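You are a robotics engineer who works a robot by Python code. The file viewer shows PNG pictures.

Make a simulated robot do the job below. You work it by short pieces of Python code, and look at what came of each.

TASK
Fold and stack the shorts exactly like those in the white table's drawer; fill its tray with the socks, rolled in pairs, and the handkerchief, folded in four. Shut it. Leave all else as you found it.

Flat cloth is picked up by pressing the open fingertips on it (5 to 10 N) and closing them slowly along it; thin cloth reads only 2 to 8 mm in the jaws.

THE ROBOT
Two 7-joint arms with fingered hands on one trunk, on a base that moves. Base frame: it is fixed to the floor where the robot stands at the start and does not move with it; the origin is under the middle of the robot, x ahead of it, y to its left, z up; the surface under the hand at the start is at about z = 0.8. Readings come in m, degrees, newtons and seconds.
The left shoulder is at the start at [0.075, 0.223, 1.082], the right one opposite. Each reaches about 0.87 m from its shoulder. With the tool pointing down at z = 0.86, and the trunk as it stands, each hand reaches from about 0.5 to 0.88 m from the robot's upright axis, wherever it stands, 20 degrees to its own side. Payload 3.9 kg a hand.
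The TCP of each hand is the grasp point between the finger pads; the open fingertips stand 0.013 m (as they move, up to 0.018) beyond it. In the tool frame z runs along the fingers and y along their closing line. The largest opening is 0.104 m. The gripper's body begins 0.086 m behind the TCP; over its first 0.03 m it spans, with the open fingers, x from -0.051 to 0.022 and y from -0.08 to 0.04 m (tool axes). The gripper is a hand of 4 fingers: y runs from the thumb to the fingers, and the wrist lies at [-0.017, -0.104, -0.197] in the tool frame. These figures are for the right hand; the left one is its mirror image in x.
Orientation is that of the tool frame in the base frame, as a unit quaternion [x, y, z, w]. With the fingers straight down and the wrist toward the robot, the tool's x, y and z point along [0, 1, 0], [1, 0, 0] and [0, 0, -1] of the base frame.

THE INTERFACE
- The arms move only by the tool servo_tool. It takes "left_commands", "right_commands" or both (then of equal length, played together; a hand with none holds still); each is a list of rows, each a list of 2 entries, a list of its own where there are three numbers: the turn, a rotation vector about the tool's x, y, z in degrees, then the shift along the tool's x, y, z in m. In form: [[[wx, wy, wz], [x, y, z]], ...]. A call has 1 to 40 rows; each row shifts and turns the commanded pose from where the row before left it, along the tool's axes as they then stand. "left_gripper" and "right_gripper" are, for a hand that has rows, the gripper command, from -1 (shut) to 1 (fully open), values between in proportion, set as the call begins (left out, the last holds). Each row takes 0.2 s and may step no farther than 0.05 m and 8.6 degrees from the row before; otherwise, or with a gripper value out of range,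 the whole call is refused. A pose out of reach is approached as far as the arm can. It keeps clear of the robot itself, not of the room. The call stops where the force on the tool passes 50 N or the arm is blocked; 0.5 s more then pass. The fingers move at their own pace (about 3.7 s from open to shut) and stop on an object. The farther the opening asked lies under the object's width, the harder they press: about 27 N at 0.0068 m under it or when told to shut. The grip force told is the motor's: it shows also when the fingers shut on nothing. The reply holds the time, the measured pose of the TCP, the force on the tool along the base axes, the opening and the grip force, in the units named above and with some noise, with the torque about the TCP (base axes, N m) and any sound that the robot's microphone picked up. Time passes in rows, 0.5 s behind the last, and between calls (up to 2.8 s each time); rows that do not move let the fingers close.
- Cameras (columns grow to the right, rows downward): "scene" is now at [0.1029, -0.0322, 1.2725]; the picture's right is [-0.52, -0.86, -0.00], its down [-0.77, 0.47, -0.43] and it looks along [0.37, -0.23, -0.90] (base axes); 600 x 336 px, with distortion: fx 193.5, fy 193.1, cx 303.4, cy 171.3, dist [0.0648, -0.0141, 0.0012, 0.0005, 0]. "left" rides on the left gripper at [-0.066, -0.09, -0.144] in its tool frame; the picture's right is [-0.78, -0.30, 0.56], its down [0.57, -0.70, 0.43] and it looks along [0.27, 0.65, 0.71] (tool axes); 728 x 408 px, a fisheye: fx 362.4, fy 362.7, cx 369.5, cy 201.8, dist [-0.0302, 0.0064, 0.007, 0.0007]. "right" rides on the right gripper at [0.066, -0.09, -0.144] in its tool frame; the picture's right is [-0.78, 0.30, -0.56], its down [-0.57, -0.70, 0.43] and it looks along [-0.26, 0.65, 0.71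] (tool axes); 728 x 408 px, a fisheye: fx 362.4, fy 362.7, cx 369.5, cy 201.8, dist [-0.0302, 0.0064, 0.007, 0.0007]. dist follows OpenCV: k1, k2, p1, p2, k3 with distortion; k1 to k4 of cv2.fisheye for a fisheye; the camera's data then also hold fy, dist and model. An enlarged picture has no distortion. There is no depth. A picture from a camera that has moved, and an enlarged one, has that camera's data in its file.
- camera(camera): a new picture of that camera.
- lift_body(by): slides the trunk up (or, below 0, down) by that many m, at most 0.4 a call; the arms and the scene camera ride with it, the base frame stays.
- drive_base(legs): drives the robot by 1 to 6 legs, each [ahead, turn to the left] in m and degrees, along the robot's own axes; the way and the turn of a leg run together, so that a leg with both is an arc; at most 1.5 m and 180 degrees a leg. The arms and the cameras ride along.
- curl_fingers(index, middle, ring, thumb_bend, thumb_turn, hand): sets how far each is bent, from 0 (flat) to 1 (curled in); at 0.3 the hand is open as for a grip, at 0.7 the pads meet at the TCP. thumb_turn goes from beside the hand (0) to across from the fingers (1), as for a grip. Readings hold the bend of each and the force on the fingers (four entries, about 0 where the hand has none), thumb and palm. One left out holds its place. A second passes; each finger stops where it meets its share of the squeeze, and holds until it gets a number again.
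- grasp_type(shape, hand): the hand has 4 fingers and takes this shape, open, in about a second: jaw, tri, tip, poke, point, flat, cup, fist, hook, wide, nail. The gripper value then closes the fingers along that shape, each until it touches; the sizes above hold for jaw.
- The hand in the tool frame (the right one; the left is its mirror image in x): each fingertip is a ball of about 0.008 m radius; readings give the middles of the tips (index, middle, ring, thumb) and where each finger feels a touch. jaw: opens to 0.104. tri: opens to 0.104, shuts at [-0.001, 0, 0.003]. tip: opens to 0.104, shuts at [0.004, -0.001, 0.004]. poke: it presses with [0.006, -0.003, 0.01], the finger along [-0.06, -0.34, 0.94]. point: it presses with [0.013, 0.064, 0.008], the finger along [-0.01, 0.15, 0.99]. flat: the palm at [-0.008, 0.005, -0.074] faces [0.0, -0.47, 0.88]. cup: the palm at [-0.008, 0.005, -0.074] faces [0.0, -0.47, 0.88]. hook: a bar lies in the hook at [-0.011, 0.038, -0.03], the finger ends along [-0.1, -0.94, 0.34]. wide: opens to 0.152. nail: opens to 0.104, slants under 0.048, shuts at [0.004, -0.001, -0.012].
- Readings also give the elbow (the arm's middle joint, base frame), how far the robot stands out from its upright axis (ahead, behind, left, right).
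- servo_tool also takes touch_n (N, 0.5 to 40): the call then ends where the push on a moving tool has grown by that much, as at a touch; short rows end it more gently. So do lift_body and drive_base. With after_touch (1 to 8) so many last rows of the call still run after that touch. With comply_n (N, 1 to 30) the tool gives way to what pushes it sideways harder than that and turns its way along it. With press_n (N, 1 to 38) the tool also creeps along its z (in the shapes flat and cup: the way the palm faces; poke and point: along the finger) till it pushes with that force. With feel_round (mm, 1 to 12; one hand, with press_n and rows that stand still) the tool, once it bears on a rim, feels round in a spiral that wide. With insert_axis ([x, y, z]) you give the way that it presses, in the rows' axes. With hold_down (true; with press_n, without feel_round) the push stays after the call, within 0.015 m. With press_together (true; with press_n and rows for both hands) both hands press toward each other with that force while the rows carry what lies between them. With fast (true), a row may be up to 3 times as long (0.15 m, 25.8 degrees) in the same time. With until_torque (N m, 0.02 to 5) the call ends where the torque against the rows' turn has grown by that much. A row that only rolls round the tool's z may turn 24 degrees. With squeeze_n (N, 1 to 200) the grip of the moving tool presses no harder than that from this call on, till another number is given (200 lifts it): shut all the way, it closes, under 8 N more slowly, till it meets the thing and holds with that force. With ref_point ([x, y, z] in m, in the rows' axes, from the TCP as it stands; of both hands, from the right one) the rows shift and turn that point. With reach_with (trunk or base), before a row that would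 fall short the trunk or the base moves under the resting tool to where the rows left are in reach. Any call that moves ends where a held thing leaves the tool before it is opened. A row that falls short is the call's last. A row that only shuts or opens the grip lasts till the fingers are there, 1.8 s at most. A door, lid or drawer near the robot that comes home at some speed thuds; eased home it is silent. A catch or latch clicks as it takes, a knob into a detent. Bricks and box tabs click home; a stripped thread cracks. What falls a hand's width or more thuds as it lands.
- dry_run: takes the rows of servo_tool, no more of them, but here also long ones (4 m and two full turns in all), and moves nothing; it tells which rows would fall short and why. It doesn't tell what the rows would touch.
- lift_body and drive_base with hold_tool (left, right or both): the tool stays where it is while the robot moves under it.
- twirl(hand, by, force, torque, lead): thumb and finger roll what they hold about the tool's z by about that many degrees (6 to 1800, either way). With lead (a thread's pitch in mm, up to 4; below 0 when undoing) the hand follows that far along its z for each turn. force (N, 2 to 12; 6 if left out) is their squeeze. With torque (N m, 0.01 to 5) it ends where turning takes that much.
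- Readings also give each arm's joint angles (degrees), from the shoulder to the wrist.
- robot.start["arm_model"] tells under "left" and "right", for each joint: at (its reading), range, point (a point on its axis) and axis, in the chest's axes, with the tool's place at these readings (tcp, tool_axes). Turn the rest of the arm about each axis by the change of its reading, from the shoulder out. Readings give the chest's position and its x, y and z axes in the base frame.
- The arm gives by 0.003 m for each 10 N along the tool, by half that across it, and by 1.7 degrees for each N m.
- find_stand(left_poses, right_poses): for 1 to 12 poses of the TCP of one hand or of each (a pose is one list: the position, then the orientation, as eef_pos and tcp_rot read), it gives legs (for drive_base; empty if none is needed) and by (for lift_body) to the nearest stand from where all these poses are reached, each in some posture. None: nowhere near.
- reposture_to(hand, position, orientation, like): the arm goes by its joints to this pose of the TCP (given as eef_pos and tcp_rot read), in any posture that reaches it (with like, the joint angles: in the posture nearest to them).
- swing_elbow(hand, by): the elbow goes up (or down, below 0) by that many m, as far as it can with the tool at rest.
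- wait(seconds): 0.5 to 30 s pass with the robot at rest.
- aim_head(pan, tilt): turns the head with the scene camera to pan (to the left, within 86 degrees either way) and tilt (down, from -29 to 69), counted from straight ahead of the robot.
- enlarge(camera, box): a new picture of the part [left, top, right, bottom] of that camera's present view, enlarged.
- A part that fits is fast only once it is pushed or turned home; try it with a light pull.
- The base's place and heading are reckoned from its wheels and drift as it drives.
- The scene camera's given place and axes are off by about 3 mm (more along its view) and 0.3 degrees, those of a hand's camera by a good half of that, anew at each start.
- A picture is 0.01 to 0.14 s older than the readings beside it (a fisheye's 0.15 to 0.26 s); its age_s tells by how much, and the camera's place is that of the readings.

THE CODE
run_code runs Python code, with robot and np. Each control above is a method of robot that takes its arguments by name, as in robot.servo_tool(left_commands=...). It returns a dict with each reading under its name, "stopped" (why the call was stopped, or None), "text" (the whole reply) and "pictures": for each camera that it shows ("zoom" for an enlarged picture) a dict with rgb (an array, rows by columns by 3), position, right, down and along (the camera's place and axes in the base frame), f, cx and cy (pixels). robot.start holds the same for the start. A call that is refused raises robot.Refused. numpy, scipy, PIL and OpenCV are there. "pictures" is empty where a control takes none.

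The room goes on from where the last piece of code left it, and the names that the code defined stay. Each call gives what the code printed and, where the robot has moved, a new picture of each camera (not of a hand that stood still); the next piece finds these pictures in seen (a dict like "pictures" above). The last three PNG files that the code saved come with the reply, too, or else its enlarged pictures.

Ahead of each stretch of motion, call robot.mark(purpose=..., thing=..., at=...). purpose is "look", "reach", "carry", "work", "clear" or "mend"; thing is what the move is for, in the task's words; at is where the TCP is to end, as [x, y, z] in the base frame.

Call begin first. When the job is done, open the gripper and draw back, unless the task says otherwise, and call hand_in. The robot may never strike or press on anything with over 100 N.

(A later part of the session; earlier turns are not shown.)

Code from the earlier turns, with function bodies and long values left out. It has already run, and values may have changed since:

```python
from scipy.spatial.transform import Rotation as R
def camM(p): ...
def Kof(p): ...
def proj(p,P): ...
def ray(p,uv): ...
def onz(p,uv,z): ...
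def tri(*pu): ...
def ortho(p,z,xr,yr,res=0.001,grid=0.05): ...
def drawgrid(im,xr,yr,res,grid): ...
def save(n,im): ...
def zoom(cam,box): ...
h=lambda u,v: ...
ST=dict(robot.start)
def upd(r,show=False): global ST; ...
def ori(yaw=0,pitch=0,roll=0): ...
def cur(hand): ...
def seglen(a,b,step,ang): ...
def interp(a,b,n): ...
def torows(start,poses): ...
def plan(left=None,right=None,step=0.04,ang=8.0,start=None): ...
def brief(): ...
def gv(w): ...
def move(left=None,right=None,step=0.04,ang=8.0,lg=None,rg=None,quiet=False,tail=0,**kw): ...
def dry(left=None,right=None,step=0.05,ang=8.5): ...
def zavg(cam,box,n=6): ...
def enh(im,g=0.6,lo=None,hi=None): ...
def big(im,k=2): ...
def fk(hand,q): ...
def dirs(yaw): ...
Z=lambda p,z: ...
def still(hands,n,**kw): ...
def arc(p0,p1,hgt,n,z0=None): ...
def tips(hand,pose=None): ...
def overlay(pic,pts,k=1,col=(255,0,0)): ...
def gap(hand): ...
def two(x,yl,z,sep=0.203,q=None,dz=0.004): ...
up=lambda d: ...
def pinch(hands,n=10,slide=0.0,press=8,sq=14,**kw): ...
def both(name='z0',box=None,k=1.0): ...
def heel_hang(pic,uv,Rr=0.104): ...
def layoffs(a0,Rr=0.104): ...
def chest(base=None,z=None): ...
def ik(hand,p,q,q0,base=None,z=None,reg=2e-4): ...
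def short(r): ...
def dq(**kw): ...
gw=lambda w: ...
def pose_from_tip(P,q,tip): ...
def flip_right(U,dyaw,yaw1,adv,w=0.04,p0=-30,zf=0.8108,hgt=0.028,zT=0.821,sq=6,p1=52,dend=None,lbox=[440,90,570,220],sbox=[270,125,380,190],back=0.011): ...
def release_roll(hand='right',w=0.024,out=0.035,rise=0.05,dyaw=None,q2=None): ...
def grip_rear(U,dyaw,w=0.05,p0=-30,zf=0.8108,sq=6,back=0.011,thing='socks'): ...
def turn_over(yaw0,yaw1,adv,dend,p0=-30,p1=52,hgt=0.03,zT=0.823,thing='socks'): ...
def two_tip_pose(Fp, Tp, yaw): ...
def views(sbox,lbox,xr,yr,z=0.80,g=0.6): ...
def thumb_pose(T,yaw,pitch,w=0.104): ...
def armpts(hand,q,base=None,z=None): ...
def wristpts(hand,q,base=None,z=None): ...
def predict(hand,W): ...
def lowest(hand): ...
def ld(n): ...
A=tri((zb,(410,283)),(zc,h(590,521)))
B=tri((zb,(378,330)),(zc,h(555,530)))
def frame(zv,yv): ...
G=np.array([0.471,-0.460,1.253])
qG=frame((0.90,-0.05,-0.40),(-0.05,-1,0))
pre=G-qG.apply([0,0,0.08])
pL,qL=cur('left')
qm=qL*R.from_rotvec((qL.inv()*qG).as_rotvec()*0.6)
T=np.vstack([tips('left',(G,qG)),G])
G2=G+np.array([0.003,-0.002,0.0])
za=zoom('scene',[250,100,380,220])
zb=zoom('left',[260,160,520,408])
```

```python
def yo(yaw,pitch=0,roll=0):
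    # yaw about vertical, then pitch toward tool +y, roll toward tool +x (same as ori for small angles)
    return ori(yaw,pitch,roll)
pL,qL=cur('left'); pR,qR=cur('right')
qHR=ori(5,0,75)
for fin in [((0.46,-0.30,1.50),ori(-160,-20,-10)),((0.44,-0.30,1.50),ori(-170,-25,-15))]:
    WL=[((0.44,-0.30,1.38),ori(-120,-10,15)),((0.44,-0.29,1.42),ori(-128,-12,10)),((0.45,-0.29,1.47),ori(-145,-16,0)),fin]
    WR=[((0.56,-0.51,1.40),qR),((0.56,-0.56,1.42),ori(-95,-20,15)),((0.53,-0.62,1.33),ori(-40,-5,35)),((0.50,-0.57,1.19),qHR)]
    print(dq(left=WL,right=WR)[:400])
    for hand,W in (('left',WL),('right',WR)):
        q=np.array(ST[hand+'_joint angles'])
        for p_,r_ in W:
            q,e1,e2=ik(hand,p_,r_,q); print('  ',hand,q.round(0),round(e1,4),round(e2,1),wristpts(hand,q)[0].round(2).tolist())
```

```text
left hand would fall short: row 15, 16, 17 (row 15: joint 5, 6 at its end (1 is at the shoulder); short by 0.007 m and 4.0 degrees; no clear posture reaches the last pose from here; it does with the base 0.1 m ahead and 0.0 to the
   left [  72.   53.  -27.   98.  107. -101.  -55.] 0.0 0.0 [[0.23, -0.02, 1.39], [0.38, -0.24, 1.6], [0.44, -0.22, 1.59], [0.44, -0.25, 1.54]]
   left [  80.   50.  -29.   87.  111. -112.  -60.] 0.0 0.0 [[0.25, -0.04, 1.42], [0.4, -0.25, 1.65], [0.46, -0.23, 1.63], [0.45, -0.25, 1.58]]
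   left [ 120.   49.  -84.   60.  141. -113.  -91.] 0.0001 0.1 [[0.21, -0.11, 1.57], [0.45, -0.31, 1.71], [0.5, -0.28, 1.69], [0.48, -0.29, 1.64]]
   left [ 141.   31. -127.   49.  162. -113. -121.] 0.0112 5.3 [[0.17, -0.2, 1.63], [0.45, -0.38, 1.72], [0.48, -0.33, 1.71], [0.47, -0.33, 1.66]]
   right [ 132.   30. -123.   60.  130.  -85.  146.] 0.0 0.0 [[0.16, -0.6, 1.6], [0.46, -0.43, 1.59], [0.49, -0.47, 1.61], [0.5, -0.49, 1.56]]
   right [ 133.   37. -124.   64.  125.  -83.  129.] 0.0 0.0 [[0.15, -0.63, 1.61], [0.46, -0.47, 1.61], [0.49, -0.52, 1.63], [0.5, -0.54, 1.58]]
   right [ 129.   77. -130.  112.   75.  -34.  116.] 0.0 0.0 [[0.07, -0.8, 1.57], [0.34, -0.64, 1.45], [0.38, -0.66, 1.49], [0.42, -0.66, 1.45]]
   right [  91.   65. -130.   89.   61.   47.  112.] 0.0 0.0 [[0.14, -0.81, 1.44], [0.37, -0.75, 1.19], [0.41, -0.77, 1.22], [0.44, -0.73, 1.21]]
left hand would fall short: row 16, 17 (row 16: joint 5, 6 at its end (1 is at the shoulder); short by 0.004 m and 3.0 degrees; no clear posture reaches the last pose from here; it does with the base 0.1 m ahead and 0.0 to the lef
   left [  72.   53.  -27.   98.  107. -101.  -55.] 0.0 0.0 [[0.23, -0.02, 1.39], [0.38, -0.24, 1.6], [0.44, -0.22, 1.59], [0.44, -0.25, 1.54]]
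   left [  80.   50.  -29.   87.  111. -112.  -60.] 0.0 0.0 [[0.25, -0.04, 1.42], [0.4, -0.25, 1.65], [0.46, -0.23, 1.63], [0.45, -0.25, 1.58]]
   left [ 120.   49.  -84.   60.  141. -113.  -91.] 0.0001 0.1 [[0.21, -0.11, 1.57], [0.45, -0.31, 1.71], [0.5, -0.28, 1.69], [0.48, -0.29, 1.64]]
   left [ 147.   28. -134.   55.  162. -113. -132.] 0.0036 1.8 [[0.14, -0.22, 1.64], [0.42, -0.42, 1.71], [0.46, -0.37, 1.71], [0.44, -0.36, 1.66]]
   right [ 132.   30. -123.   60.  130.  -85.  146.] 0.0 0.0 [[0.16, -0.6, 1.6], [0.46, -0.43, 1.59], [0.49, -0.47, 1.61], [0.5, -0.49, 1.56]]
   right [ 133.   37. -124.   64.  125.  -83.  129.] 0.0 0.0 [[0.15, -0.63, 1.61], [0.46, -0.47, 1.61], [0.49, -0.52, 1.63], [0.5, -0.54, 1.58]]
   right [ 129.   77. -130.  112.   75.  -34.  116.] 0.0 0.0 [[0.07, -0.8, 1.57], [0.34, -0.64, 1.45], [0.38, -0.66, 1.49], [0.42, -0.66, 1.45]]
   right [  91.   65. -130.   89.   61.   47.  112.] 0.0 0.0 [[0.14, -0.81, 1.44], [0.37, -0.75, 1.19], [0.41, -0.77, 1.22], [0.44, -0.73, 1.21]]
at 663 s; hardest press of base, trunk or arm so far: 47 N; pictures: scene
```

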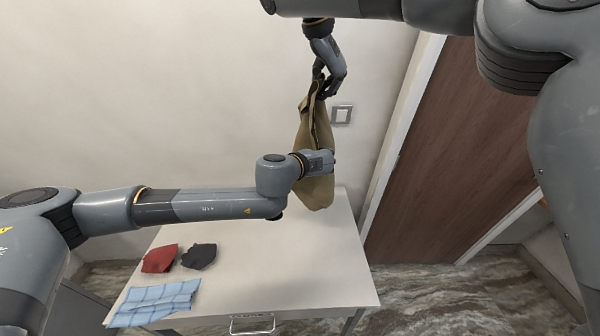

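```python
for fin in [((0.46,-0.30,1.42),ori(-155,-12,0)),((0.46,-0.30,1.43),ori(-165,-20,-5))]:
    WL=[((0.44,-0.30,1.38),ori(-120,-5,15)),((0.44,-0.29,1.40),ori(-128,-7,10)),((0.45,-0.29,1.41),ori(-142,-10,5)),fin]
    WR=[((0.56,-0.51,1.40),qR),((0.56,-0.57,1.42),ori(-95,-20,15)),((0.55,-0.66,1.30),ori(-30,-5,35)),((0.50,-0.60,1.12),ori(0,0,60))]
    print(dq(left=WL,right=WR)[:400])
    for hand,W in (('left',WL),('right',WR)):
        q=np.array(ST[hand+'_joint angles'])
        for p_,r_ in W:
            q,e1,e2=ik(hand,p_,r_,q); print('  ',hand,q.round(0),round(e1,4),round(e2,1),wristpts(hand,q)[0].round(2).tolist())
```

```text
every row is in reach
   left [  69.   52.  -24.   96.  108. -101.  -56.] 0.0 0.0 [[0.23, -0.02, 1.38], [0.39, -0.22, 1.6], [0.45, -0.21, 1.58], [0.45, -0.24, 1.54]]
   left [  76.   49.  -25.   87.  112. -111.  -61.] 0.0 0.0 [[0.25, -0.04, 1.4], [0.42, -0.23, 1.63], [0.47, -0.22, 1.61], [0.46, -0.24, 1.56]]
   left [  93.   51.  -49.   74.  124. -113.  -79.] 0.0 0.0 [[0.24, -0.06, 1.47], [0.45, -0.27, 1.65], [0.5, -0.25, 1.62], [0.49, -0.26, 1.57]]
   left [ 116.   45.  -85.   59.  142. -113. -102.] 0.0001 0.0 [[0.23, -0.12, 1.55], [0.48, -0.32, 1.66], [0.52, -0.29, 1.63], [0.5, -0.3, 1.58]]
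   right [ 132.   30. -123.   60.  130.  -85.  146.] 0.0 0.0 [[0.16, -0.6, 1.6], [0.46, -0.43, 1.59], [0.49, -0.47, 1.61], [0.5, -0.49, 1.56]]
   right [ 133.   38. -124.   65.  124.  -83.  128.] 0.0 0.0 [[0.15, -0.63, 1.61], [0.46, -0.48, 1.61], [0.49, -0.53, 1.63], [0.5, -0.55, 1.58]]
   right [ 124.   75. -131.  103.   94.  -23.   87.] 0.0 0.0 [[0.08, -0.81, 1.56], [0.37, -0.69, 1.43], [0.41, -0.73, 1.46], [0.45, -0.72, 1.42]]
   right [  94.   63. -138.   92.   71.   37.   96.] 0.0 0.0 [[0.15, -0.8, 1.45], [0.35, -0.75, 1.18], [0.4, -0.78, 1.2], [0.43, -0.74, 1.18]]
every row is in reach
   left [  69.   52.  -24.   96.  108. -101.  -56.] 0.0 0.0 [[0.23, -0.02, 1.38], [0.39, -0.22, 1.6], [0.45, -0.21, 1.58], [0.45, -0.24, 1.54]]
   left [  76.   49.  -25.   87.  112. -111.  -61.] 0.0 0.0 [[0.25, -0.04, 1.4], [0.42, -0.23, 1.63], [0.47, -0.22, 1.61], [0.46, -0.24, 1.56]]
   left [  93.   51.  -49.   74.  124. -113.  -79.] 0.0 0.0 [[0.24, -0.06, 1.47], [0.45, -0.27, 1.65], [0.5, -0.25, 1.62], [0.49, -0.26, 1.57]]
   left [ 123.   43.  -94.   62.  139. -113. -112.] 0.0001 0.0 [[0.21, -0.13, 1.58], [0.45, -0.36, 1.66], [0.5, -0.33, 1.65], [0.48, -0.33, 1.6]]
   right [ 132.   30. -123.   60.  130.  -85.  146.] 0.0 0.0 [[0.16, -0.6, 1.6], [0.46, -0.43, 1.59], [0.49, -0.47, 1.61], [0.5, -0.49, 1.56]]
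   right [ 133.   38. -124.   65.  124.  -83.  128.] 0.0 0.0 [[0.15, -0.63, 1.61], [0.46, -0.48, 1.61], [0.49, -0.53, 1.63], [0.5, -0.55, 1.58]]
   right [ 124.   75. -131.  103.   94.  -23.   87.] 0.0 0.0 [[0.08, -0.81, 1.56], [0.37, -0.69, 1.43], [0.41, -0.73, 1.46], [0.45, -0.72, 1.42]]
   right [  94.   63. -138.   92.   71.   37.   96.] 0.0 0.0 [[0.15, -0.8, 1.45], [0.35, -0.75, 1.18], [0.4, -0.78, 1.2], [0.43, -0.74, 1.18]]
at 663 s; hardest press of base, trunk or arm so far: 47 N; pictures: scene
```

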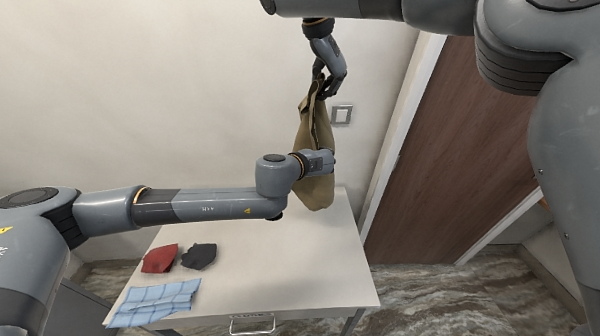

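```python
robot.mark(purpose='work',thing='shorts',at=[0.46,-0.30,1.42])
r=move(left=[((0.45,-0.325,1.36),ori(-112,0,35))],right=[((0.55,-0.49,1.41),qR)],step=0.03,ang=6,quiet=True)
print(gap('left'),ST['left_ft_force'])
robot.mark(purpose='reach',thing='shorts',at=[0.52,-0.60,1.14])
WL=[((0.45,-0.324,1.362),ori(-113,0,33)),((0.45,-0.323,1.364),ori(-114,0,31)),((0.45,-0.322,1.366),ori(-115,0,29)),((0.445,-0.30,1.40),ori(-128,-5,15)),((0.45,-0.30,1.41),ori(-142,-10,5)),((0.46,-0.30,1.42),ori(-155,-12,0))]
WR=[((0.55,-0.49,1.411),qR),((0.55,-0.49,1.412),qR),((0.55,-0.492,1.415),qR),((0.56,-0.57,1.43),ori(-95,-20,15)),((0.55,-0.66,1.30),ori(-30,-5,35)),((0.52,-0.60,1.14),ori(10,0,60))]
r=move(left=WL,right=WR,step=0.035,ang=7,rg=gv(0.08),tail=2)
print(gap('left'))
ps=robot.camera(camera='scene')['pictures']['scene']; save('z0',big(enh(ps['rgb'],0.7)))
```

```text
>> ["left joints allow a turn about the tool's z of: [100.0, -30.0]", "right joints allow a turn about the tool's z of: [30.0, -230.0]", 'hardest press of base, trunk or arm so far: 47 N', 'stops so far: 1']
[0.0159 0.0158] [2.0, -5.0, 0.2]
  >> ['left_mean force: [-0.61, 0.26, -3.22]', 'right_mean force: [-0.23, 0.19, 0.03]', "left joints allow a turn about the tool's z of: [0.0, -290.0]", "right joints allow a turn about the tool's z of: [110.0, -40.0]", 'hardest press of base, trunk or arm so far: 47 N', 'stops so far: 1']
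left [ 0.4594 -0.2985  1.4183] F [-0.6, 0.2, -2.9] w 0.0 gf 19.9 elb [0.234, -0.115, 1.5401] q [111.4, 45.1, -77.2, 58.8, 136.6, -115.5, -99.2]
right [ 0.5197 -0.6033  1.1407] F [-0.5, 0.2, 0.0] w 0.0777 gf 0.0 elb [0.115, -0.8269, 1.3341] q [55.2, 61.9, -58.5, 72.0, 146.7, -44.6, -7.1]
t 669.9 base [-0.1257, -0.3737, -4.9] chest z 1.381
[0.0159 0.0158]
at 670 s; hardest press of base, trunk or arm so far: 47 N; pictures: scene, right, left, z0.png
```

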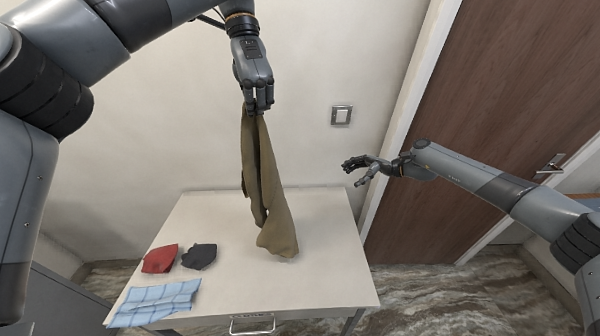

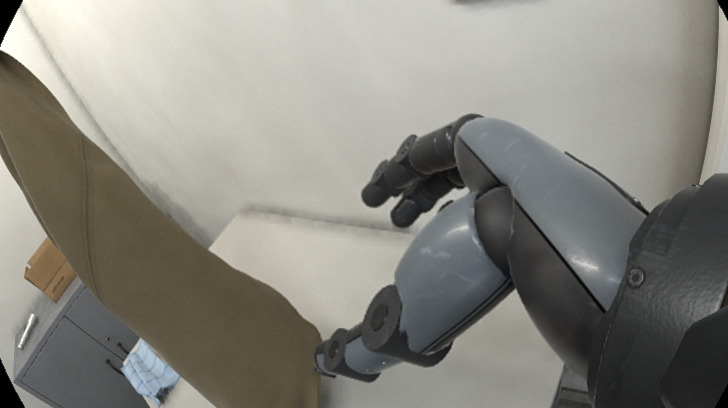

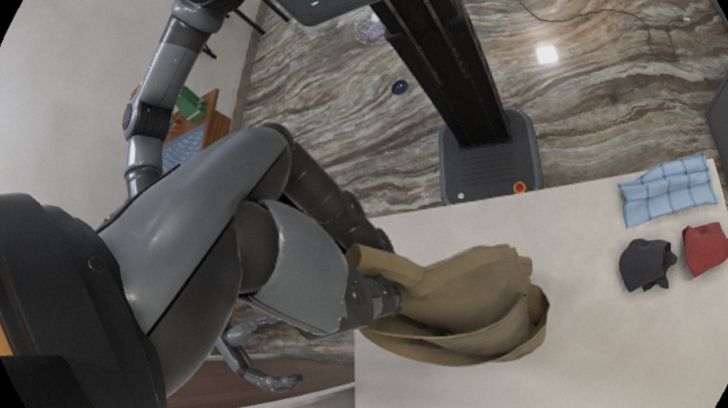

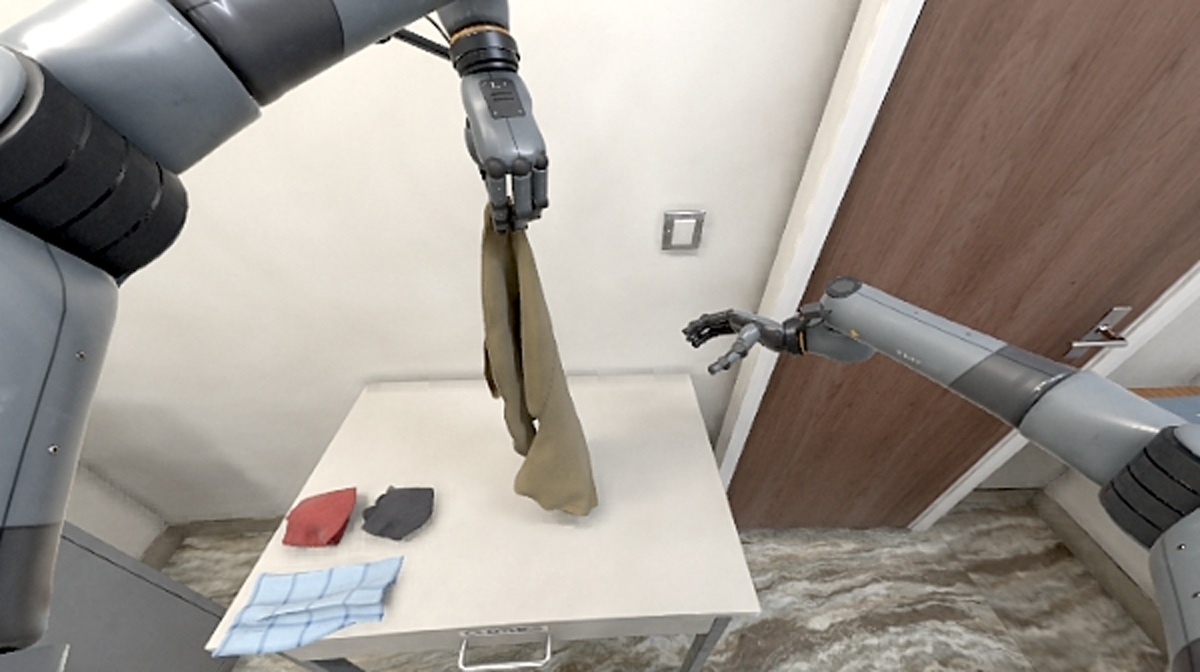

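```python
za=zoom('scene',[200,95,340,265]); zb=zoom('left',[330,200,570,408]); zc=zoom('right',[0,30,340,408])
save('z0',big(enh(za['rgb'],0.7))); save('z1',enh(zb['rgb'],0.6)); save('z2',enh(zc['rgb'],0.6))
```

```text
at 673 s; hardest press of base, trunk or arm so far: 47 N; pictures: z0.png, z1.png, z2.png
```

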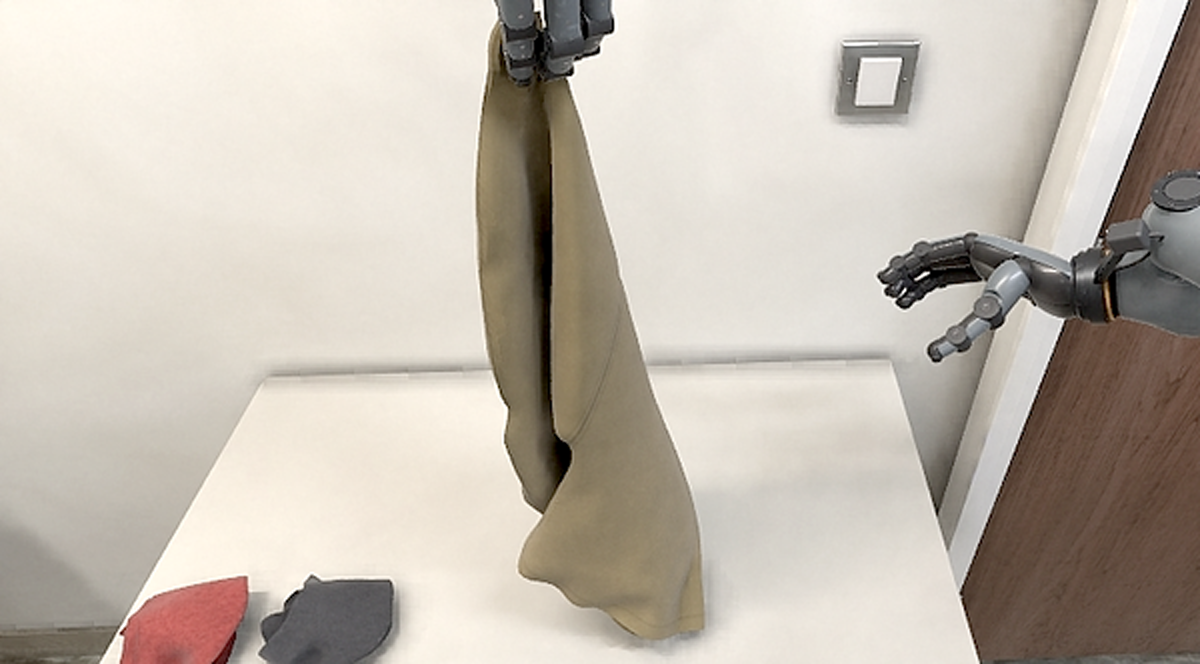

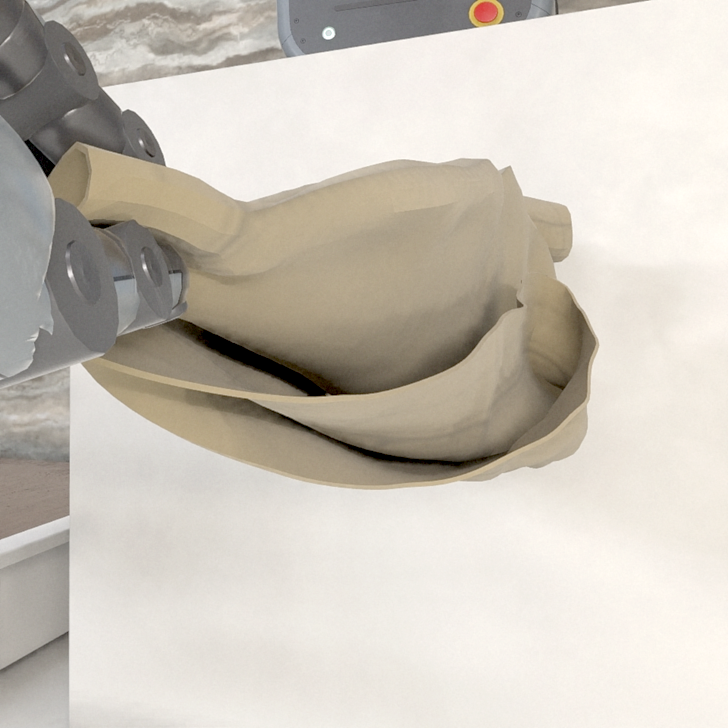

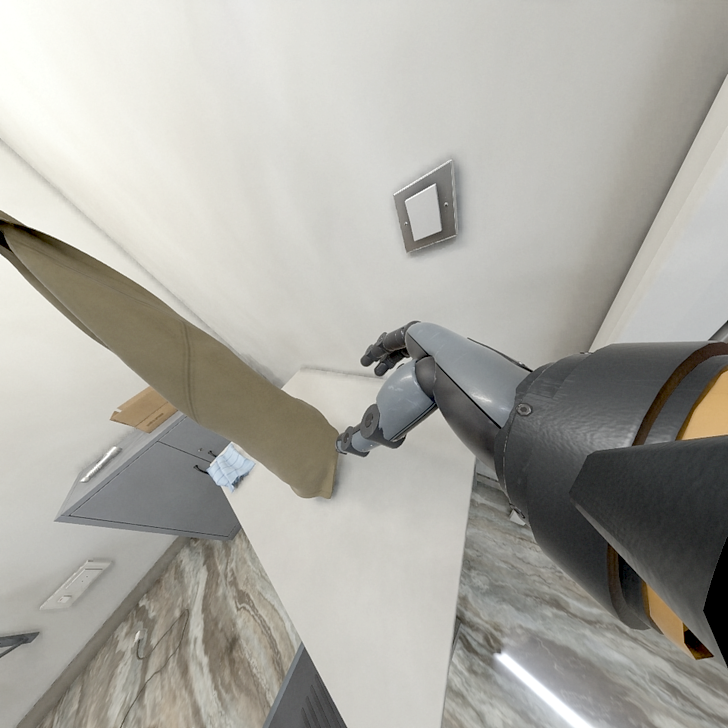

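```python
q0=np.array(ST['left_joint angles'])
for P,o in [((0.47,-0.28,1.46),(-5,10,0)),((0.47,-0.28,1.46),(0,20,0)),((0.47,-0.28,1.45),(-5,0,-15))]:
    for g in ([110,60,-100,100,-20,80,-110],[90,60,-80,100,-40,90,-90]):
        q,e1,e2=ik('left',P,ori(*o),g); print(o,q.round(0),round(e1,4),round(e2,1),wristpts('left',q)[0].round(2).tolist())
q1,_,_=ik('left',(0.47,-0.28,1.46),ori(-5,10,0),[110,60,-100,100,-20,80,-110])
for s in np.linspace(0,1,9):
    P,pts,Rm=armpts('left',q0+(q1-q0)*s); print(round(s,2),P.round(2),'z',Rm[:,2].round(2),'x',Rm[:,0].round(2))
# the way back to the laying pose in that wrist branch
q=q1.copy()
for P,o in [((0.45,-0.30,1.44),(50,10,0)),((0.44,-0.33,1.42),(100,0,0)),((0.42,-0.36,1.40),(150,-10,0)),((0.40,-0.40,1.38),(200,0,0)),((0.36,-0.48,1.36),(240,15,0)),((0.30,-0.58,1.32),(265,30,0))]:
    q,e1,e2=ik('left',P,ori(*o),q); print(o,q.round(0),round(e1,4),round(e2,1),wristpts('left',q)[0].round(2).tolist())
```

```text
(-5, 10, 0) [ 132.   77. -102.   96.  -85.   66. -134.] 0.0 0.0 [[0.12, 0.01, 1.59], [0.37, -0.21, 1.67], [0.33, -0.25, 1.64], [0.38, -0.25, 1.6]]
(-5, 10, 0) [ 112.   77.  -76.   96.  -94.   75. -134.] 0.0 0.0 [[0.15, 0.02, 1.54], [0.37, -0.21, 1.67], [0.33, -0.25, 1.64], [0.38, -0.25, 1.6]]
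(0, 20, 0) [ 133.   80. -101.  105.  -99.   65. -119.] 0.0 0.0 [[0.12, 0.02, 1.59], [0.33, -0.23, 1.65], [0.3, -0.26, 1.61], [0.35, -0.26, 1.58]]
(0, 20, 0) [ 112.   80.  -76.  105. -106.   74. -121.] 0.0 0.0 [[0.14, 0.03, 1.54], [0.33, -0.23, 1.65], [0.3, -0.26, 1.61], [0.35, -0.26, 1.58]]
(-5, 0, -15) [ 124.   80. -100.   90.  -69.   63. -141.] 0.0 0.0 [[0.13, 0.03, 1.56], [0.41, -0.15, 1.65], [0.37, -0.2, 1.64], [0.4, -0.22, 1.59]]
(-5, 0, -15) [ 104.   79.  -73.   90.  -79.   72. -138.] 0.0 0.0 [[0.16, 0.04, 1.52], [0.41, -0.16, 1.65], [0.37, -0.2, 1.64], [0.4, -0.22, 1.59]]
0.0 [ 0.46 -0.3   1.42] z [ 0.18  0.1  -0.98] x [ 0.43 -0.9  -0.01]
0.12 [ 0.58 -0.26  1.46] z [ 0.7   0.21 -0.68] x [ 0.49 -0.84  0.23]
0.25 [ 0.67 -0.23  1.59] z [ 0.97  0.23 -0.08] x [ 0.25 -0.91  0.34]
0.38 [ 0.67 -0.26  1.75] z [ 0.85 -0.01  0.52] x [-0.07 -0.99  0.09]
0.5 [ 0.59 -0.34  1.84] z [ 0.47 -0.48  0.74] x [-0.21 -0.88 -0.43]
0.62 [ 0.5  -0.44  1.82] z [ 0.1  -0.89  0.44] x [-0.11 -0.45 -0.89]
0.75 [ 0.44 -0.48  1.69] z [-0.04 -0.98 -0.2 ] x [ 0.11  0.19 -0.97]
0.88 [ 0.44 -0.42  1.55] z [ 0.04 -0.63 -0.78] x [ 0.22  0.76 -0.61]
1.0 [ 0.47 -0.28  1.46] z [ 0.17 -0.02 -0.98] x [ 0.09  1.   -0.  ]
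(50, 10, 0) [ 139.   50. -112.   82.  -86.   99.  -82.] 0.0 0.0 [[0.16, -0.11, 1.63], [0.38, -0.37, 1.66], [0.35, -0.39, 1.62], [0.37, -0.36, 1.58]]
(100, 0, 0) [ 140.   27. -138.   54.  -46.  113.  -54.] 0.0 0.0 [[0.17, -0.22, 1.62], [0.47, -0.39, 1.65], [0.44, -0.44, 1.62], [0.44, -0.4, 1.57]]
(150, -10, 0) [ 136.   28. -142.   54.  -18.  113.   -4.] 0.0 0.0 [[0.19, -0.21, 1.61], [0.5, -0.35, 1.61], [0.47, -0.41, 1.61], [0.45, -0.4, 1.56]]
(200, 0, 0) [ 131.   29. -145.   57.    9.  106.   45.] 0.0 0.0 [[0.21, -0.2, 1.59], [0.52, -0.33, 1.55], [0.5, -0.38, 1.58], [0.47, -0.39, 1.53]]
(240, 15, 0) [ 138.   38. -144.   87.   32.   70.   67.] 0.0 0.0 [[0.18, -0.16, 1.62], [0.45, -0.31, 1.48], [0.45, -0.36, 1.52], [0.43, -0.39, 1.49]]
(265, 30, 0) [ 119.   52. -112.  118.   50.   17.   57.] 0.0 0.0 [[0.22, -0.08, 1.56], [0.3, -0.37, 1.39], [0.33, -0.39, 1.44], [0.33, -0.44, 1.42]]
at 673 s; hardest press of base, trunk or arm so far: 47 N; pictures: none, as the robot has not moved
```

```python
robot.mark(purpose='work',thing='shorts',at=[0.47,-0.28,1.46])
try:
    r=upd(robot.reposture_to(hand='left',position=[0.47,-0.28,1.46],orientation=ori(-5,10,0).as_quat().tolist(),like=[125,77,-95,96,-88,69,-134]))
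    print(r['stopped']); brief(); print(gap('left'))
except robot.Refused as e: print('refused',e)
```

```text
refused it found no way there; nothing moved
at 674 s; hardest press of base, trunk or arm so far: 47 N; pictures: scene
```

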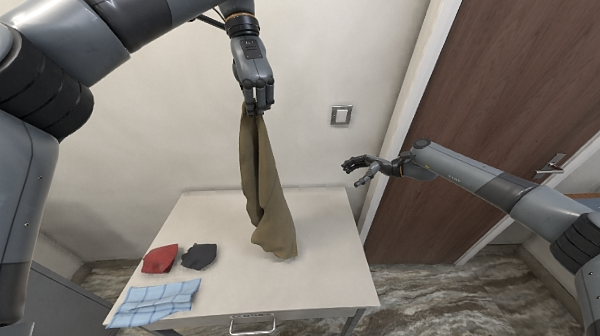

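```python
from scipy.optimize import least_squares
def constrained(hand,qa,qb,Pa,Pb,n=12,bump=np.zeros(3)):
    out=[]; Q=[]
    for s in np.linspace(0,1,n+1)[1:]:
        qi=qa+(qb-qa)*s; P=np.array(Pa)+(np.array(Pb)-np.array(Pa))*s+bump*np.sin(np.pi*s)
        def f(x):
            return np.r_[armpts(hand,np.r_[x,qi[4:]])[0]-P,0.0002*(x-qi[:4])]
        x=least_squares(f,qi[:4]).x; q=np.r_[x,qi[4:]]; Pp,pts,Rm=armpts(hand,q); out.append((Pp,R.from_matrix(Rm))); Q.append(q)
    return out,Q
pL,qL=cur('left')
Wp,Qp=constrained('left',q0,q1,pL,(0.47,-0.28,1.46),n=12,bump=np.array([0.05,-0.03,0.02]))
for (p_,r_),q in zip(Wp,Qp): print(p_.round(2),q.round(0),'z',r_.apply([0,0,1]).round(2),'x',r_.apply([1,0,0]).round(2))
c=plan(left=Wp,step=0.1,ang=12); print(len(c['left_commands']))
print(robot.dry_run(**c)['text'][:900])
```

```text
[ 0.47 -0.3   1.43] [ 116.   55.  -80.   87.  118. -100. -102.] z [ 0.62  0.16 -0.77] x [ 0.25 -0.97  0.  ]
[ 0.49 -0.31  1.44] [ 118.   64.  -84.  109.  100.  -85. -105.] z [ 0.88  0.03 -0.47] x [ 0.03 -1.   -0.  ]
[ 0.5  -0.32  1.44] [ 117.   74.  -89.  123.   81.  -70. -108.] z [ 0.97 -0.17 -0.19] x [-0.18 -0.98 -0.03]
[ 0.51 -0.32  1.45] [ 114.   81.  -94.  130.   63.  -55. -111.] z [ 0.93 -0.37  0.03] x [-0.36 -0.93 -0.09]
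[ 0.51 -0.32  1.46] [ 111.   87. -100.  131.   44.  -40. -114.] z [ 0.82 -0.54  0.19] x [-0.5  -0.84 -0.21]
[ 0.52 -0.32  1.46] [ 108.   90. -105.  129.   26.  -25. -117.] z [ 0.65 -0.7   0.28] x [-0.59 -0.7  -0.39]
[ 0.51 -0.32  1.46] [ 108.   92. -109.  122.    7.  -10. -120.] z [ 0.45 -0.86  0.25] x [-0.6  -0.49 -0.63]
[ 0.51 -0.31  1.46] [ 110.   93. -111.  113.  -11.    5. -123.] z [ 0.24 -0.97  0.07] x [-0.51 -0.19 -0.84]
[ 0.5  -0.31  1.46] [ 114.   92. -111.  104.  -30.   20. -126.] z [ 0.1  -0.96 -0.24] x [-0.34  0.2  -0.92]
[ 0.49 -0.3   1.46] [ 120.   89. -109.   97.  -48.   36. -128.] z [ 0.04 -0.8  -0.6 ] x [-0.15  0.59 -0.8 ]
[ 0.48 -0.29  1.46] [ 127.   84. -106.   94.  -66.   51. -131.] z [ 0.07 -0.47 -0.88] x [ 0.01  0.88 -0.47]
[ 0.47 -0.28  1.46] [ 132.   77. -102.   96.  -85.   66. -134.] z [ 0.17 -0.02 -0.98] x [ 0.09  1.   -0.  ]
30
every row is in reach
left fingertips at the last pose, as now bent (base frame): [[0.472, -0.288, 1.457], [0.474, -0.27, 1.456], [0.469, -0.252, 1.461], [0.46, -0.279, 1.455]]
at 677 s; hardest press of base, trunk or arm so far: 47 N; pictures: scene
```

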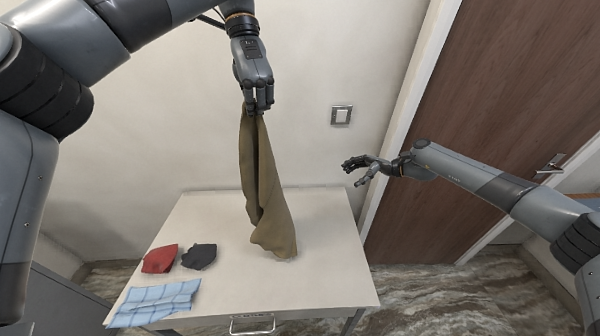

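```python
P1=np.array([0.50,-0.33,1.44])
for o in [(-115,25,35),(-110,30,30),(-120,20,45),(-105,35,25)]:
    q,e1,e2=ik('left',P1,ori(*o),q0); 
    qq=q0.copy()
    for s in np.linspace(0.2,1,5):
        qq,_,_=ik('left',pL+(P1-pL)*s,qL*R.from_rotvec((qL.inv()*ori(*o)).as_rotvec()*s),qq)
    print(o,qq.round(0),'z',ori(*o).apply([0,0,1]).round(2),dq(left=[(P1,ori(*o))])[:60])
```

```text
(-115, 25, 35) [ 95.  66. -66.  73. 160. -75. -99.] z [ 0.29 -0.6  -0.74] every row is in reach
(-110, 30, 30) [ 93.  66. -65.  71. 162. -75. -95.] z [ 0.24 -0.62 -0.75] every row is in reach
(-120, 20, 45) [  93.   70.  -64.   79.  159.  -70. -108.] z [ 0.4  -0.63 -0.66] every row is in reach
(-105, 35, 25) [ 89.  66. -61.  72. 162. -73. -89.] z [ 0.19 -0.64 -0.74] every row is in reach
at 678 s; hardest press of base, trunk or arm so far: 47 N; pictures: scene
```

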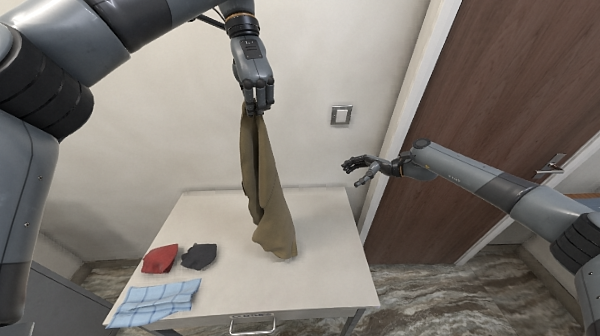

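```python
P1=np.array([0.52,-0.36,1.44])
def tilt(yaw,pitch,twist=0): return ori(yaw,pitch,0)*R.from_euler('z',twist,degrees=True)
for o in [(-55,70,30),(-50,75,40),(-45,70,45),(-50,70,20),(-40,75,30)]:
    qq=q0.copy(); qt=tilt(*o)
    for s in np.linspace(0.1,1,10):
        qq,e1,e2=ik('left',pL+(P1-pL)*s,qL*R.from_rotvec((qL.inv()*qt).as_rotvec()*s),qq)
    print(o,qq.round(0),round(e1,3),'z',qt.apply([0,0,1]).round(2),'x',qt.apply([1,0,0]).round(2),dq(left=[(P1,qt)])[:160])
```

```text
(-55, 70, 30) [ 54.  67. -31.  99. 162. -30. -97.] 0.0 z [ 0.54 -0.77 -0.34] x [0.81 0.36 0.47] every row is in reach
(-50, 75, 40) [  52.   66.  -28.  100.  162.  -30. -108.] 0.0 z [ 0.62 -0.74 -0.26] x [0.69 0.36 0.62] every row is in reach
(-45, 70, 45) [  61.   74.  -39.  103.  162.  -25. -105.] 0.0 z [ 0.66 -0.66 -0.34] x [0.67 0.33 0.66] every row is in reach
(-50, 70, 20) [ 52.  70. -31. 107. 162. -13. -89.] 0.0 z [ 0.6  -0.72 -0.34] x [0.8  0.51 0.32] every row is in reach
(-40, 75, 30) [  49.   70.  -29.  112.  162.   -6. -102.] 0.0 z [ 0.74 -0.62 -0.26] x [0.66 0.58 0.48] every row is in reach
at 678 s; hardest press of base, trunk or arm so far: 47 N; pictures: scene
```

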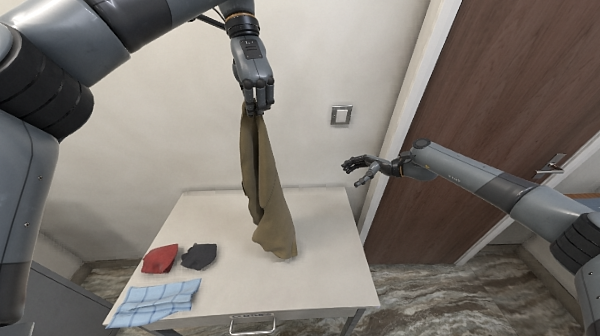

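```python
qt=tilt(-48,68,38)
robot.mark(purpose='work',thing='shorts',at=[0.47,-0.28,1.46])
r=move(left=[(P1,qt)],step=0.03,ang=8)
qa=np.array(ST['left_joint angles']); pa,ra=cur('left')
qb,e1,e2=ik('left',pa,ra,np.r_[qa[:4],qa[4]-180,-qa[5],qa[6]+180]); print(qb.round(0),e1,e2)
if qa[5]<0 and qa[4]>60:
    try:
        r=upd(robot.reposture_to(hand='left',position=pa.tolist(),orientation=ra.as_quat().tolist(),like=qb.tolist())); print(r['stopped']); brief()
    except robot.Refused as e: print('refused',e)
print(gap('left'))
```

```text
>> ["left joints allow a turn about the tool's z of: [170.0, -50.0]", 'hardest press of base, trunk or arm so far: 47 N', 'stops so far: 1']
left [ 0.5211 -0.361   1.4405] F [0.3, -0.8, -1.4] w 0.0 gf 20.1 elb [0.1711, 0.0529, 1.351] q [51.7, 65.8, -26.2, 105.5, 139.1, -25.8, -82.3]
right [ 0.5202 -0.6038  1.1404] F [-0.3, -0.2, 0.1] w 0.0777 gf 0.0 elb [0.115, -0.8269, 1.3341] q [55.2, 61.9, -58.6, 72.1, 146.7, -44.5, -7.0]
t 680.9 base [-0.1256, -0.3737, -4.9] chest z 1.3806
[ 45.  52. -26.  91. -39.  35.  78.] 9.656230267116029e-06 0.005770310335524495
refused it found no way there; nothing moved
[0.0159 0.0161]
at 681 s; hardest press of base, trunk or arm so far: 47 N; pictures: scene, left
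```

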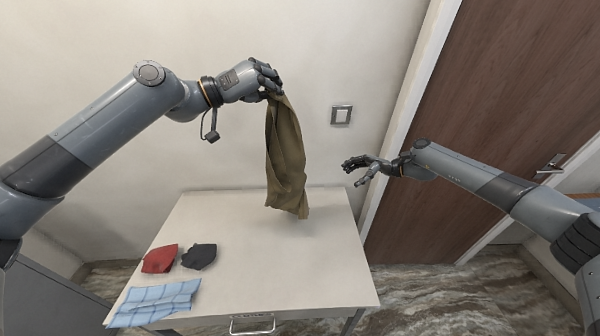

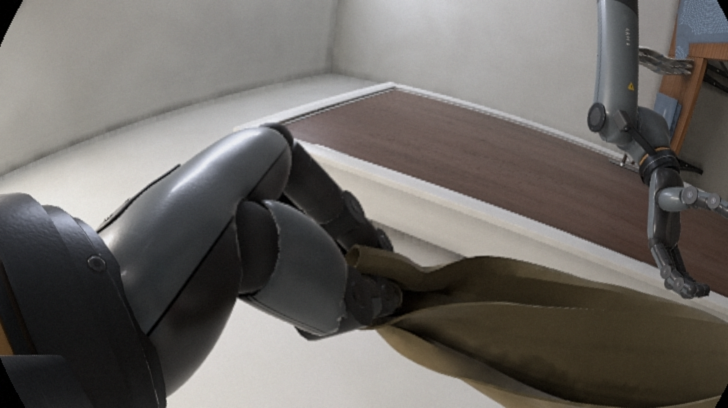

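```python
for s in np.linspace(0,1,7):
    P,pts,Rm=armpts('left',qa+(qb-qa)*s); print(round(s,2),P.round(2))
za=zoom('scene',[225,75,345,230]); zb=zoom('left',[330,200,728,408]); zc=zoom('right',[0,0,360,360])
save('z0',big(enh(za['rgb'],0.7))); save('z1',enh(zb['rgb'],0.6)); save('z2',enh(zc['rgb'],0.6))
```

```text
0.0 [ 0.52 -0.36  1.44]
0.17 [ 0.59 -0.31  1.46]
0.33 [ 0.62 -0.27  1.5 ]
0.5 [ 0.62 -0.26  1.54]
0.67 [ 0.58 -0.28  1.55]
0.83 [ 0.54 -0.32  1.52]
1.0 [ 0.52 -0.36  1.44]
at 684 s; hardest press of base, trunk or arm so far: 47 N; pictures: z0.png, z1.png, z2.png
```

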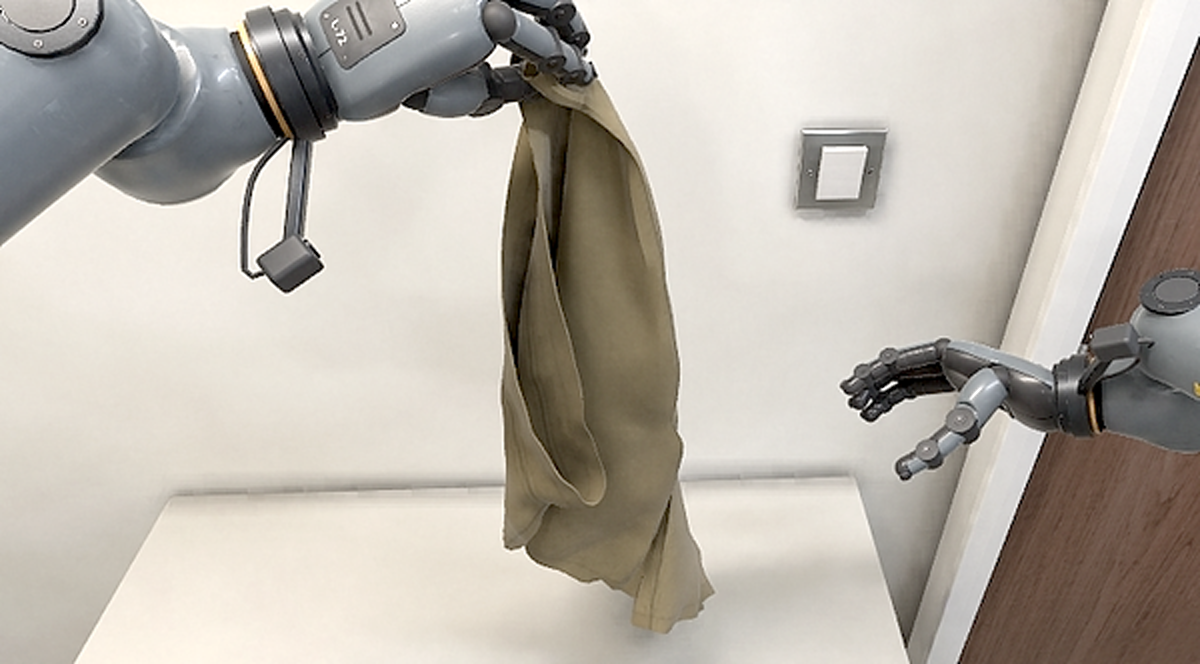

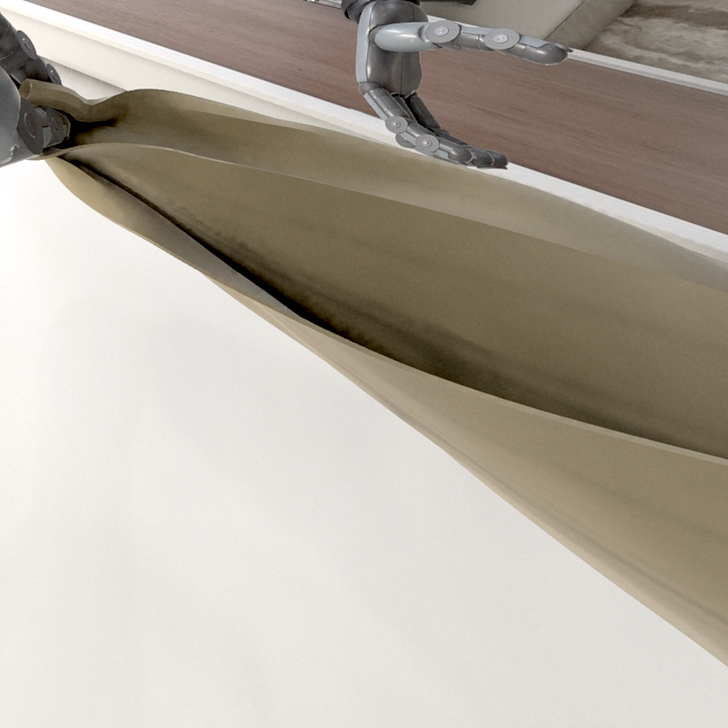

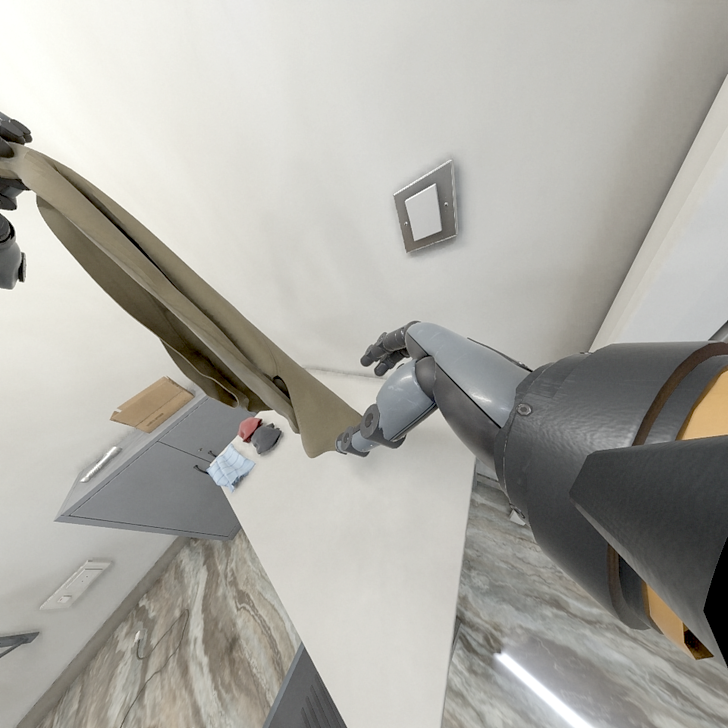

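```python
def viapath(hand,qa,Pa,vias):
    W=[];Q=[]; q=np.array(qa,float); P=np.array(Pa,float)
    for qv,Pv,n in vias:
        w,qq=constrained(hand,q,np.array(qv,float),P,Pv,n=n); W+=w; Q+=qq; q=qq[-1]; P=np.array(Pv,float)
    return W,Q
vias=[([60,72,-40,108,100,-10,-55],(0.52,-0.36,1.44),2),([75,75,-65,108,30,8,0],(0.51,-0.35,1.44),2),([105,65,-100,95,-10,45,35],(0.49,-0.34,1.43),2),
      ([128,40,-135,70,-5,95,15],(0.46,-0.33,1.43),3),([140,35,-135,62,-45,105,-55],(0.45,-0.32,1.43),4),([132,77,-102,96,-85,66,-134],(0.47,-0.28,1.46),4)]
Wp,Qp=viapath('left',qa,pa,vias)
for (p_,r_),q in zip(Wp,Qp): print(p_.round(2),q.round(0),'z',r_.apply([0,0,1]).round(2),'x',r_.apply([1,0,0]).round(2),'y',r_.apply([0,1,0]).round(2))
c=plan(left=Wp,step=0.1,ang=16); print(len(c['left_commands']))
print(robot.dry_run(**c)['text'][:500])
```

```text
[ 0.52 -0.36  1.44] [ 55.  71. -32. 113. 120. -18. -69.] z [ 0.73 -0.56 -0.39] x [0.63 0.35 0.69] y [-0.26 -0.75  0.61]
[ 0.52 -0.36  1.44] [ 58.  75. -40. 119. 100. -10. -55.] z [ 0.8  -0.49 -0.34] x [0.54 0.34 0.77] y [-0.26 -0.8   0.53]
[ 0.52 -0.36  1.44] [ 63.  81. -53. 121.  65.  -1. -28.] z [ 0.85 -0.43 -0.29] x [0.43 0.28 0.86] y [-0.29 -0.85  0.43]
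[ 0.51 -0.35  1.44] [ 71.  84. -66. 117.  30.   8.   0.] z [ 0.87 -0.43 -0.25] x [0.35 0.17 0.92] y [-0.36 -0.89  0.3 ]
[ 0.5  -0.35  1.43] [ 87.  86. -84. 108.  10.  26.  18.] z [ 0.79 -0.54 -0.3 ] x [ 0.34 -0.03  0.94] y [-0.51 -0.84  0.16]
[ 0.49 -0.34  1.43] [ 106.   81. -100.   96.  -10.   45.   35.] z [ 0.7  -0.52 -0.49] x [ 0.33 -0.36  0.87] y [-0.63 -0.78 -0.08]
[ 0.48 -0.34  1.43] [ 116.   75. -111.   87.   -8.   62.   28.] z [ 0.59 -0.57 -0.57] x [ 0.24 -0.55  0.8 ] y [-0.78 -0.6  -0.19]
[ 0.47 -0.33  1.43] [ 126.   65. -123.   76.   -7.   78.   22.] z [ 0.45 -0.55 -0.7 ] x [ 0.11 -0.74  0.66] y [-0.88 -0.38 -0.28]
[ 0.46 -0.33  1.43] [ 134.   50. -137.   64.   -5.   95.   15.] z [ 0.33 -0.4  -0.85] x [-0.02 -0.91  0.42] y [-0.94 -0.12 -0.31]
[ 0.46 -0.33  1.43] [ 136.   48. -137.   63.  -15.   98.   -2.] z [ 0.32 -0.42 -0.85] x [-0.39 -0.87  0.29] y [-0.86  0.24 -0.45]
[ 0.46 -0.33  1.43] [ 139.   45. -137.   63.  -25.  100.  -20.] z [ 0.26 -0.41 -0.87] x [-0.7  -0.71  0.13] y [-0.67  0.57 -0.47]
[ 0.45 -0.32  1.43] [ 140.   41. -136.   62.  -35.  102.  -38.] z [ 0.16 -0.34 -0.93] x [-0.9  -0.44  0.  ] y [-0.41  0.83 -0.37]
[ 0.45 -0.32  1.43] [ 141.   36. -135.   60.  -45.  105.  -55.] z [ 0.05 -0.19 -0.98] x [-0.99 -0.12 -0.02] y [-0.12  0.97 -0.19]
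[ 0.46 -0.31  1.44] [ 141.   48. -127.   69.  -55.   95.  -75.] z [-0.04 -0.27 -0.96] x [-0.95  0.32 -0.05] y [ 0.32  0.91 -0.27]
[ 0.46 -0.3   1.44] [ 139.   59. -118.   78.  -65.   86.  -94.] z [-0.07 -0.26 -0.96] x [-0.71  0.7  -0.13] y [ 0.7   0.67 -0.23]
[ 0.47 -0.29  1.45] [ 136.   69. -110.   87.  -75.   76. -114.] z [-0.01 -0.16 -0.99] x [-0.32  0.93 -0.15] y [ 0.95  0.32 -0.06]
[ 0.47 -0.28  1.46] [ 132.   77. -102.   96.  -85.   66. -134.] z [ 0.17 -0.02 -0.99] x [ 0.08  1.   -0.  ] y [ 0.98 -0.08  0.17]
28
left hand would fall short: row 18, 19, 20, 21, 22, 23, 24, 25, 26, 27, 28 (row 18: joint 6, 7 at its end (1 is at the shoulder); short by 0.002 m and 12.0 degrees; another posture of the arm reaches the last pose; with reach_with the robot looks for a place from which the rows are in reach)
left fingertips at the last pose, as now bent (base frame): [[0.471, -0.287, 1.456], [0.473, -0.269, 1.454], [0.469, -0.25, 1.46], [0.459, -0.278, 1.455]]
at 687 s; hardest press of base, trunk or arm so far: 47 N; pictures: scene
```

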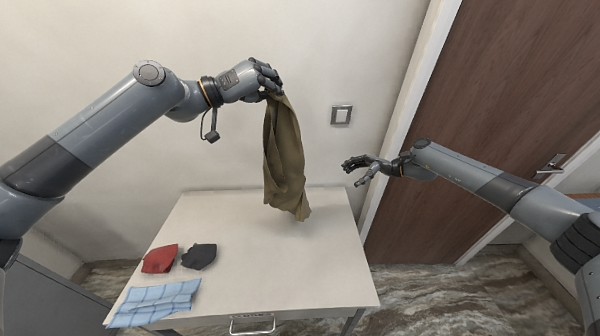

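```python
tailv=[([105,65,-100,95,-10,45,35],(0.49,-0.34,1.43),2),([128,40,-135,70,-5,95,15],(0.46,-0.33,1.43),3),([140,35,-135,62,-45,105,-55],(0.45,-0.32,1.43),4),([132,77,-102,96,-85,66,-134],(0.47,-0.28,1.46),4)]
cands={
'A':[([45,66,-24,108,139,15,-82],(0.52,-0.36,1.44),2),([55,70,-40,105,90,25,-35],(0.52,-0.36,1.44),2),([75,75,-65,100,30,32,10],(0.51,-0.35,1.44),2)],
'B':[([58,72,-38,112,80,-25,-35],(0.52,-0.36,1.44),2),([70,78,-60,115,10,-22,25],(0.52,-0.36,1.44),2),([80,78,-70,110,-10,0,35],(0.51,-0.35,1.44),1)],
'C':[([55,70,-34,112,95,-22,-45],(0.52,-0.36,1.44),1),([60,74,-42,112,75,20,-30],(0.52,-0.36,1.44),2),([75,75,-65,100,30,32,10],(0.51,-0.35,1.44),2)]}
PW={}
for k,v in cands.items():
    Wp,Qp=viapath('left',qa,pa,v+tailv); PW[k]=Wp
    print(k,[r_.apply([0,0,1]).round(1).tolist() for p_,r_ in Wp[:8]])
    c=plan(left=Wp,step=0.1,ang=16); print(len(c['left_commands']),robot.dry_run(**c)['text'][:150])
```

```text
A [[0.7, -0.6, -0.3], [0.8, -0.6, -0.1], [0.8, -0.6, -0.1], [0.8, -0.7, -0.1], [0.7, -0.7, -0.1], [0.7, -0.7, -0.2], [0.7, -0.6, -0.4], [0.7, -0.5, -0.5]]
33 every row is in reach
left fingertips at the last pose, as now bent (base frame): [[0.471, -0.287, 1.456], [0.473, -0.269, 1.454], [0.469, -0.25, 1.46
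B [[0.7, -0.5, -0.5], [0.8, -0.4, -0.5], [0.9, -0.2, -0.4], [0.9, -0.1, -0.3], [0.9, -0.3, -0.2], [0.8, -0.4, -0.3], [0.7, -0.5, -0.5], [0.6, -0.6, -0.6]]
30 every row is in reach
left fingertips at the last pose, as now bent (base frame): [[0.471, -0.287, 1.456], [0.473, -0.269, 1.454], [0.469, -0.25, 1.46
C [[0.7, -0.5, -0.5], [0.8, -0.5, -0.3], [0.8, -0.6, -0.1], [0.7, -0.7, -0.1], [0.7, -0.7, -0.2], [0.7, -0.6, -0.4], [0.7, -0.5, -0.5], [0.6, -0.6, -0.6]]
31 left hand would fall short: row 21, 22, 23, 24, 25, 26, 27, 28, 29, 30, 31 (row 21: joint 6, 7 at its end (1 is at the shoulder); short by 0.002 m and
at 689 s; hardest press of base, trunk or arm so far: 47 N; pictures: scene
```

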